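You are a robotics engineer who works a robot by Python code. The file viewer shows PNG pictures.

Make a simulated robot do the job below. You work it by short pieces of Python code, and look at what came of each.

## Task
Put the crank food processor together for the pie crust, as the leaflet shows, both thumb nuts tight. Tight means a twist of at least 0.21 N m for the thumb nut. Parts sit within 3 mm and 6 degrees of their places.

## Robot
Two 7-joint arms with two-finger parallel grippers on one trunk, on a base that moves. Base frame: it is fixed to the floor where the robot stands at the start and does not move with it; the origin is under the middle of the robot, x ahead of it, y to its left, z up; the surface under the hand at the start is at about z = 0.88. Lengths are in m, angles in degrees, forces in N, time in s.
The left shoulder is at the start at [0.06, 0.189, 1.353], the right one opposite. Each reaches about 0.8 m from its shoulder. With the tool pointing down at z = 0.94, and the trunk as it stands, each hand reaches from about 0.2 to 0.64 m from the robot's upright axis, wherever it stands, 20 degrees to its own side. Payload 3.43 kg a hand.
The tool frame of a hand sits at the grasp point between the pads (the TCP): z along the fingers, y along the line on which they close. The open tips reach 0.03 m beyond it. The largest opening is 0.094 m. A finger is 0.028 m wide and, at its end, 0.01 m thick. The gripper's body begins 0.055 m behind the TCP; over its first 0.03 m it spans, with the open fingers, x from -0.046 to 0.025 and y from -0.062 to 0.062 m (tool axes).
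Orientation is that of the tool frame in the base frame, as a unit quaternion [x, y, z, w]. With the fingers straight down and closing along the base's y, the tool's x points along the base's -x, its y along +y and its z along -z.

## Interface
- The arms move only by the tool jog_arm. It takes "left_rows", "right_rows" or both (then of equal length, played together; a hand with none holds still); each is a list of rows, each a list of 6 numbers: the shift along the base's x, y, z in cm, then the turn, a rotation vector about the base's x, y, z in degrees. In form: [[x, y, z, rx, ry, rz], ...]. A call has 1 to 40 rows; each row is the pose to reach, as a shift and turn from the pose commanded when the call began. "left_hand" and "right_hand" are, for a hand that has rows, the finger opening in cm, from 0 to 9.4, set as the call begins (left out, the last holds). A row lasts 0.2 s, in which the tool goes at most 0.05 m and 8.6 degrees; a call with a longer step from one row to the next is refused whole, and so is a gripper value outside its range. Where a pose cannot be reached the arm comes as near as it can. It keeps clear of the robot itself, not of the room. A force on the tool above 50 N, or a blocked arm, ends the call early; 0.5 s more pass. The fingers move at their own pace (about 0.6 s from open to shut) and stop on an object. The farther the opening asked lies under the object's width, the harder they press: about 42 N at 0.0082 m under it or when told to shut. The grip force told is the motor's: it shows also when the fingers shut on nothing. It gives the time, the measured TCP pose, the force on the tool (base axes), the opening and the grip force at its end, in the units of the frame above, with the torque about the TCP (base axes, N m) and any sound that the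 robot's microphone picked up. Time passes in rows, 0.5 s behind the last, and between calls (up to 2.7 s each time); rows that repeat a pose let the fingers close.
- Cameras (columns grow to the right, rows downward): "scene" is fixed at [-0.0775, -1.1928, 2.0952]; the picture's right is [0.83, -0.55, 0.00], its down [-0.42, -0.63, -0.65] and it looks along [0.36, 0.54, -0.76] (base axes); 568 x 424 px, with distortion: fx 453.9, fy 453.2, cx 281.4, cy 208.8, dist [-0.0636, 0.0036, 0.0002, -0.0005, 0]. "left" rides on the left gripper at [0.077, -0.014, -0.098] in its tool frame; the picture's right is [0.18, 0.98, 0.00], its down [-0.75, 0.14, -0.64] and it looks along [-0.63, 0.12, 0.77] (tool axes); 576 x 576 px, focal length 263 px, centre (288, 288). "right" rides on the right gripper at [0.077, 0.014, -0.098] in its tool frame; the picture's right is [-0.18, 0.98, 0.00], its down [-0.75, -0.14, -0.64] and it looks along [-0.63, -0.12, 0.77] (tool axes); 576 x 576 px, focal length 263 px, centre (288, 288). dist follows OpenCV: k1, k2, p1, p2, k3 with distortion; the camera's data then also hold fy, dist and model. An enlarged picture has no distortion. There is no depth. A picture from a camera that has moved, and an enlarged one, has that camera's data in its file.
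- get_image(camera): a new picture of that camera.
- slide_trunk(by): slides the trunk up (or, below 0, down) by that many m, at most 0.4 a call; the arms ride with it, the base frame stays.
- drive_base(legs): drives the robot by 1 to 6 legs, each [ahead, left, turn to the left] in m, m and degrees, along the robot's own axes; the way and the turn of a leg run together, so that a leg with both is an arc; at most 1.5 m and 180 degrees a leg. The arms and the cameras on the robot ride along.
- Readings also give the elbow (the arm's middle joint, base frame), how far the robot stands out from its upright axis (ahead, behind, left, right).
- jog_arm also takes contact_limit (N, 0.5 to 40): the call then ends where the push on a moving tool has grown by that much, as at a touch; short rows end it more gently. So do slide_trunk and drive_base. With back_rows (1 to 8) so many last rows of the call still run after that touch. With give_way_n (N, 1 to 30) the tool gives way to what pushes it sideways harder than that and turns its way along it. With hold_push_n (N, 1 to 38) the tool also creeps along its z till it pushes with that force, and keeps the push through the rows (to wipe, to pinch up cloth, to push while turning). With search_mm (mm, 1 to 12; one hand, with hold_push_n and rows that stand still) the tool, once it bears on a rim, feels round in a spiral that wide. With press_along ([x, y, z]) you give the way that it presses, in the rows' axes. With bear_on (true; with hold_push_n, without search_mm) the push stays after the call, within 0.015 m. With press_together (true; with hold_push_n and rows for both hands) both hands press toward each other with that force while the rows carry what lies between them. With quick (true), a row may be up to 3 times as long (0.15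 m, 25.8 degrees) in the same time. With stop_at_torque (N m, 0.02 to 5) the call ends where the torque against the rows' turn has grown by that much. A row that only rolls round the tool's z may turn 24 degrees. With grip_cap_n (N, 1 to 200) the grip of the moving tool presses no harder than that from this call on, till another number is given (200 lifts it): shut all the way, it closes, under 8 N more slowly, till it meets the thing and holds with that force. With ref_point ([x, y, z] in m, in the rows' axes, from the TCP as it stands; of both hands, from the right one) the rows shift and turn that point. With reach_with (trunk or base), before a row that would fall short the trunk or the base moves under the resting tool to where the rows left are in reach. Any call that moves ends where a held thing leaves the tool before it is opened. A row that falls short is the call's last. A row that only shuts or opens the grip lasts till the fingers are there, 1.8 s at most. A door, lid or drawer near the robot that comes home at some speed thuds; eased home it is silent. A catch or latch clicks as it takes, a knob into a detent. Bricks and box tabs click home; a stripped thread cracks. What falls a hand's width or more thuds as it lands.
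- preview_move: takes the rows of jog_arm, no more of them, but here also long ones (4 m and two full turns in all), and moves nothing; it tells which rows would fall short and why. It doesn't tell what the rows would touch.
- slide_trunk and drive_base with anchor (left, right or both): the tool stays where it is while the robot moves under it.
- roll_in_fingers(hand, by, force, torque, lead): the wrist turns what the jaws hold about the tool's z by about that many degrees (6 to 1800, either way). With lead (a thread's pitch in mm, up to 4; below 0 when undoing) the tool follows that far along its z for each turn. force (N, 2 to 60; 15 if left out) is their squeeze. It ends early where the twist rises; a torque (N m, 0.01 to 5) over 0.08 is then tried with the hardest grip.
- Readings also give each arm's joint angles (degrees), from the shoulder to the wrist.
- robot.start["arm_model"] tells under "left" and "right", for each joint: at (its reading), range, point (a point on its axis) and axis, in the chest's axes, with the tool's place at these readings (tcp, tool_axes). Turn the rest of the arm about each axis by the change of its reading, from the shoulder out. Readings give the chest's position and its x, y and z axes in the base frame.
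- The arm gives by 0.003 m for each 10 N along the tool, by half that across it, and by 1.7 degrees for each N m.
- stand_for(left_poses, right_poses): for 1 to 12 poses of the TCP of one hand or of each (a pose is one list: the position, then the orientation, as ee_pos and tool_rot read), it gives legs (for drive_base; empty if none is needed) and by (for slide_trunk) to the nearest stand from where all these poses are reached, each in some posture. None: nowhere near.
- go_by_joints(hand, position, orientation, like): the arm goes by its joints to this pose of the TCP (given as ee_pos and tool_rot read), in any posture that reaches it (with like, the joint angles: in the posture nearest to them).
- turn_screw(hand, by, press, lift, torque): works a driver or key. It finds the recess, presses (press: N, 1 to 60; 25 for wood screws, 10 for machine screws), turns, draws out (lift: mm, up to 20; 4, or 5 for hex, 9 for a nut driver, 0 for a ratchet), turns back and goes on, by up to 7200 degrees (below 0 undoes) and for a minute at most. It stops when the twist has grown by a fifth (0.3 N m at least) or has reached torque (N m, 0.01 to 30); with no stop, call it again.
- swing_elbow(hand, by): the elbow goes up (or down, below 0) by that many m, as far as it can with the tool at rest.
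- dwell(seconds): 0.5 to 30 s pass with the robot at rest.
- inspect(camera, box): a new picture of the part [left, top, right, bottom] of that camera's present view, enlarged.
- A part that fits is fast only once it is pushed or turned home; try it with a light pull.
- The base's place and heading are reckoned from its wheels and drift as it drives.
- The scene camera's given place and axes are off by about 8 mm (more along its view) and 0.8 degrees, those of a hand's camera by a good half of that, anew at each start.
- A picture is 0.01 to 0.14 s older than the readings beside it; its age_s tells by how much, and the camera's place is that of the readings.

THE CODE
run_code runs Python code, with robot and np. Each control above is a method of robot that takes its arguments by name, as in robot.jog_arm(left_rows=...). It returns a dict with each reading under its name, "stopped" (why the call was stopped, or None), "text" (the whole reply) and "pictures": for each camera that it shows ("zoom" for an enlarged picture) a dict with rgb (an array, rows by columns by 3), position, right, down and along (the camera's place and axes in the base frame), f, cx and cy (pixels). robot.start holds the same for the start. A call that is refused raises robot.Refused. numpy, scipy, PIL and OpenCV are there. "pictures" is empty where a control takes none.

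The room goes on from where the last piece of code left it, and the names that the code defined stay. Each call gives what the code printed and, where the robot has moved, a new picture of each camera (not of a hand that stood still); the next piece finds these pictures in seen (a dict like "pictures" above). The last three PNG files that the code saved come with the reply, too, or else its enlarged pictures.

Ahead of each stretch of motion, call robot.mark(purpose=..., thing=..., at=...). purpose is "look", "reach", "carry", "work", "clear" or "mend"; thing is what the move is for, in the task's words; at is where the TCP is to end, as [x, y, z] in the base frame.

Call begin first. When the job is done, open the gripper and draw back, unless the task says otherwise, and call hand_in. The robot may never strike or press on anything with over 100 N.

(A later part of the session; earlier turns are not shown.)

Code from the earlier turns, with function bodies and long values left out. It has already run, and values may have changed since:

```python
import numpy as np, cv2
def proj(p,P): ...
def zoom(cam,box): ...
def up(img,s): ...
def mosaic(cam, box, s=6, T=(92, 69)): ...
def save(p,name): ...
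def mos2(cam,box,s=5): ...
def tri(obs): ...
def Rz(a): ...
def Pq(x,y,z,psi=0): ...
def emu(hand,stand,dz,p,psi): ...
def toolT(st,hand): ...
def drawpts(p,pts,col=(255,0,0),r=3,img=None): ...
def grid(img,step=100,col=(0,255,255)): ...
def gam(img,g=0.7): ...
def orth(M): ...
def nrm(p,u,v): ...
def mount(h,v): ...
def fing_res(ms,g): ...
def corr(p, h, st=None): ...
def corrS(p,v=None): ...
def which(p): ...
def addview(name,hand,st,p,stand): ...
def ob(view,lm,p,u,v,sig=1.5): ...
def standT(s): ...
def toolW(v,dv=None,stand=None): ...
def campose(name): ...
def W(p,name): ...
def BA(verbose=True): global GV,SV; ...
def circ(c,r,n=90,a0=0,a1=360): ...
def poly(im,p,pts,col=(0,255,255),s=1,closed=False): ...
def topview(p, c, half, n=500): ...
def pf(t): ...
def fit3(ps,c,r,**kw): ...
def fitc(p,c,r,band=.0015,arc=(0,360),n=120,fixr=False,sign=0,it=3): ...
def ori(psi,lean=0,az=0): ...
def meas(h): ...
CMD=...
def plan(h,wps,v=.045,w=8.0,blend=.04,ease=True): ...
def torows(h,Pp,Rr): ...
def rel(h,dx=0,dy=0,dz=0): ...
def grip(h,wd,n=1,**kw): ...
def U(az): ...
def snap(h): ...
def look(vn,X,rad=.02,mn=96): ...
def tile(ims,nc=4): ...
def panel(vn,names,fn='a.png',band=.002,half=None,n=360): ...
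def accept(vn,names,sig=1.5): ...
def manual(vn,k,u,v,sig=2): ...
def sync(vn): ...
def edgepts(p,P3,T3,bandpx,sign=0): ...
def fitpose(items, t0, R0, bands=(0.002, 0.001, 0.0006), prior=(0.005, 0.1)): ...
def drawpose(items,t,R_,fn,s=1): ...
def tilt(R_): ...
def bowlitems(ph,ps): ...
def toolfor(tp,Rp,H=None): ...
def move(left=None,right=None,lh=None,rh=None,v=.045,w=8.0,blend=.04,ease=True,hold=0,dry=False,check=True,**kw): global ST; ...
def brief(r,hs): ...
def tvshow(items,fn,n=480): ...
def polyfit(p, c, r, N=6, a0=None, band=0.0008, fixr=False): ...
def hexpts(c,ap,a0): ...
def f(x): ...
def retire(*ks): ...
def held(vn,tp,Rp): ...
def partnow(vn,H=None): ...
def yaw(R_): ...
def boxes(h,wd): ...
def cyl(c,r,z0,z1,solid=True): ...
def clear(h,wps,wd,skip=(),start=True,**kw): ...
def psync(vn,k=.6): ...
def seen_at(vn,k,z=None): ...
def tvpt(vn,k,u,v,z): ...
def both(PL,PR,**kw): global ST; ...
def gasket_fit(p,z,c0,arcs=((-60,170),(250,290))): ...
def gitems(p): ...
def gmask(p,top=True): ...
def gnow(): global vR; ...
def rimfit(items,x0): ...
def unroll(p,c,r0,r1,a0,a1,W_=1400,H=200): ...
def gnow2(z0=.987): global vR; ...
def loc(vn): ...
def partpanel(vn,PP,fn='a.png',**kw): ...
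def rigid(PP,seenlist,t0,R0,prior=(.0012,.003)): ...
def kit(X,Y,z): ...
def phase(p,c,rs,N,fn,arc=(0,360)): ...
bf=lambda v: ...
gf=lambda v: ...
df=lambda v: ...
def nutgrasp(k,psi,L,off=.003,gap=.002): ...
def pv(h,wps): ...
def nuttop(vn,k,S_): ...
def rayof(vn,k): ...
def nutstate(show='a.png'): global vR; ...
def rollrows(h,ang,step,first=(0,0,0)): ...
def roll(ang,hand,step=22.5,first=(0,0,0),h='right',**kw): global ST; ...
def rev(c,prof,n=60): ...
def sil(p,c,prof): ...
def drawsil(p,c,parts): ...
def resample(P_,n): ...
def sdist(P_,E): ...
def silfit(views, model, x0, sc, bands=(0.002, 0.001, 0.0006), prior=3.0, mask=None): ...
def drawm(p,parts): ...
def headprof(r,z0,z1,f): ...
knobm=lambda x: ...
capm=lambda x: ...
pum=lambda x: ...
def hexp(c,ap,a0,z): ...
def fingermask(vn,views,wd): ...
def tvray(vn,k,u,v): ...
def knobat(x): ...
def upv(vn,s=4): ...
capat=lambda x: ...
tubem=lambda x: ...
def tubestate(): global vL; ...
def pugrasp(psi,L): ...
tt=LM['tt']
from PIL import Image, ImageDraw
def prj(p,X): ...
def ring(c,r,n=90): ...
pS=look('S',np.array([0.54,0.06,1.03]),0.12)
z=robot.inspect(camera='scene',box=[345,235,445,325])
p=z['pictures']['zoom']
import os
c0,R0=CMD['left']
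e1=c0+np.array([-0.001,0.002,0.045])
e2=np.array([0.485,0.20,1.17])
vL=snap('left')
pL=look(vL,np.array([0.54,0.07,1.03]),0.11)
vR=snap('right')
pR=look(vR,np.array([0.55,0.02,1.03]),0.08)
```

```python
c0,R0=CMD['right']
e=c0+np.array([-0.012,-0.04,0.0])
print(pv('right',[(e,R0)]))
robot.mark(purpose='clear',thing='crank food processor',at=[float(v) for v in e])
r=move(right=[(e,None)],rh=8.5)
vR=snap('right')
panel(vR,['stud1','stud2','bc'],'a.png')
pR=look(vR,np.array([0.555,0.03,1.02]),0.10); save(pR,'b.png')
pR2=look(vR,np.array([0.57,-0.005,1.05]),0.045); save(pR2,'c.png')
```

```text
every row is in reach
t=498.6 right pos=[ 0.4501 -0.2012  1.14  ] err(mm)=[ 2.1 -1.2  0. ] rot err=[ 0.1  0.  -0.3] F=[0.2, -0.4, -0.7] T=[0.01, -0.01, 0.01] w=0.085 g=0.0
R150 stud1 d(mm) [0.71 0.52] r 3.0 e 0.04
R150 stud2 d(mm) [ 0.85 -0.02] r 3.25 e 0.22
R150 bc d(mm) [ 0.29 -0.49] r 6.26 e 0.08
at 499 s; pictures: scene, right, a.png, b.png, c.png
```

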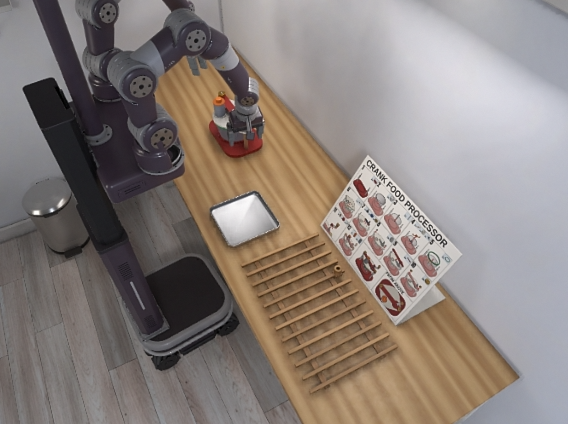

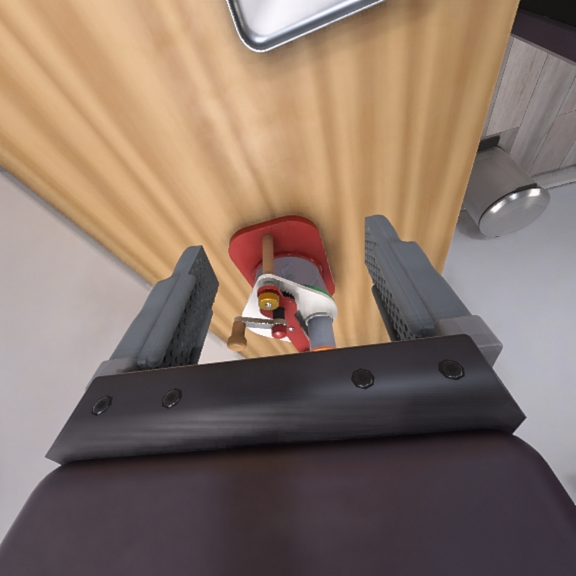

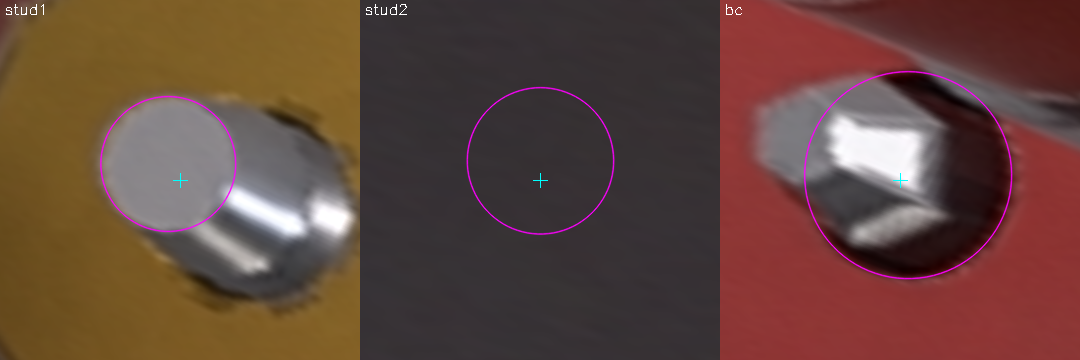

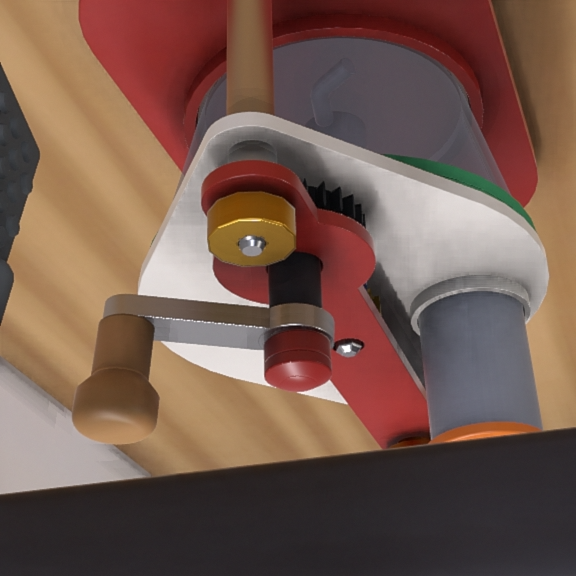

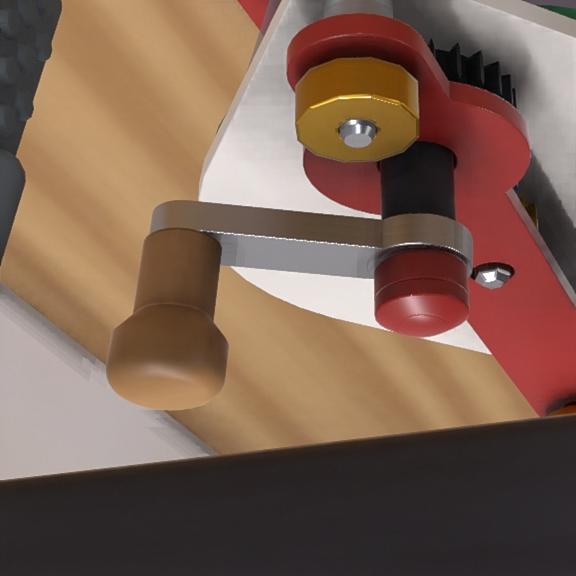

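```python
import cv2
accept(vR,['stud1','bc']); loc(vR)
p=look(vR,np.array([0.57,-0.005,1.045]),0.05)
# rectify onto the vertical plane through the crank's axis line
az=np.radians(-34); u=np.array([np.cos(az),np.sin(az),0]); O=np.array([0.5455,0.0122,0])
S=np.arange(-0.025,0.085,0.0001); Z=np.arange(1.085,1.000,-0.0001)
X=O+S[None,:,None]*u+Z[:,None,None]*np.array([0,0,1.])
uv=prj(p,X).astype('float32')
img=cv2.remap(np.asarray(p['rgb']).astype('uint8'),uv[...,0],uv[...,1],cv2.INTER_CUBIC)
im=Image.fromarray(img); d=ImageDraw.Draw(im)
for s in (0,0.056):
    c=(s+0.025)/0.0001; d.line([(c,0),(c,850)],fill='cyan')
for z in np.arange(1.01,1.081,0.01):
    r_=(1.085-z)/0.0001; d.line([(0,r_),(1100,r_)],fill='yellow'); d.text((2,r_+2),'%.2f'%z,fill='yellow')
im.save('a.png')
print(p['position'])
```

```text
loc R150 [-0.35 -0.02 -0.12  0.21  0.17  0.22] res [0.7 0.7]
[ 0.4149 -0.2939  1.2105]
at 499 s; pictures: a.png
```

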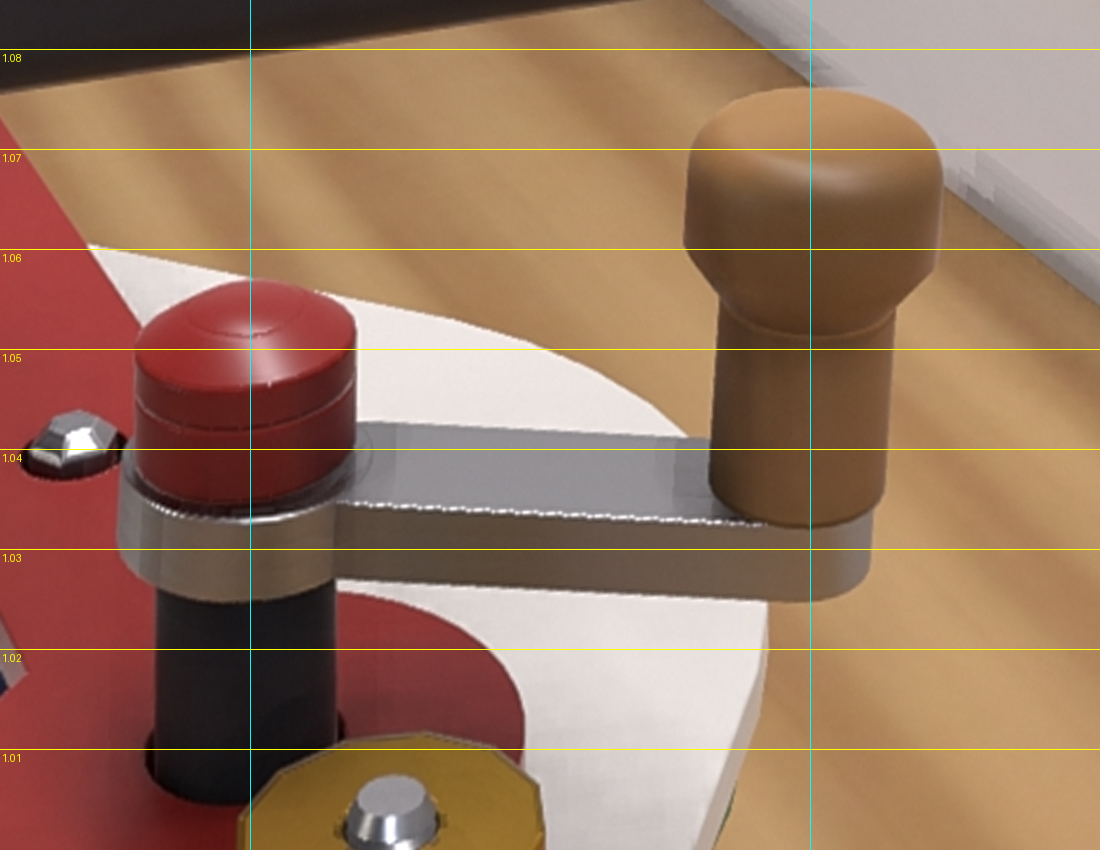

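Request:
hand_in()

```text
Handed in.
```

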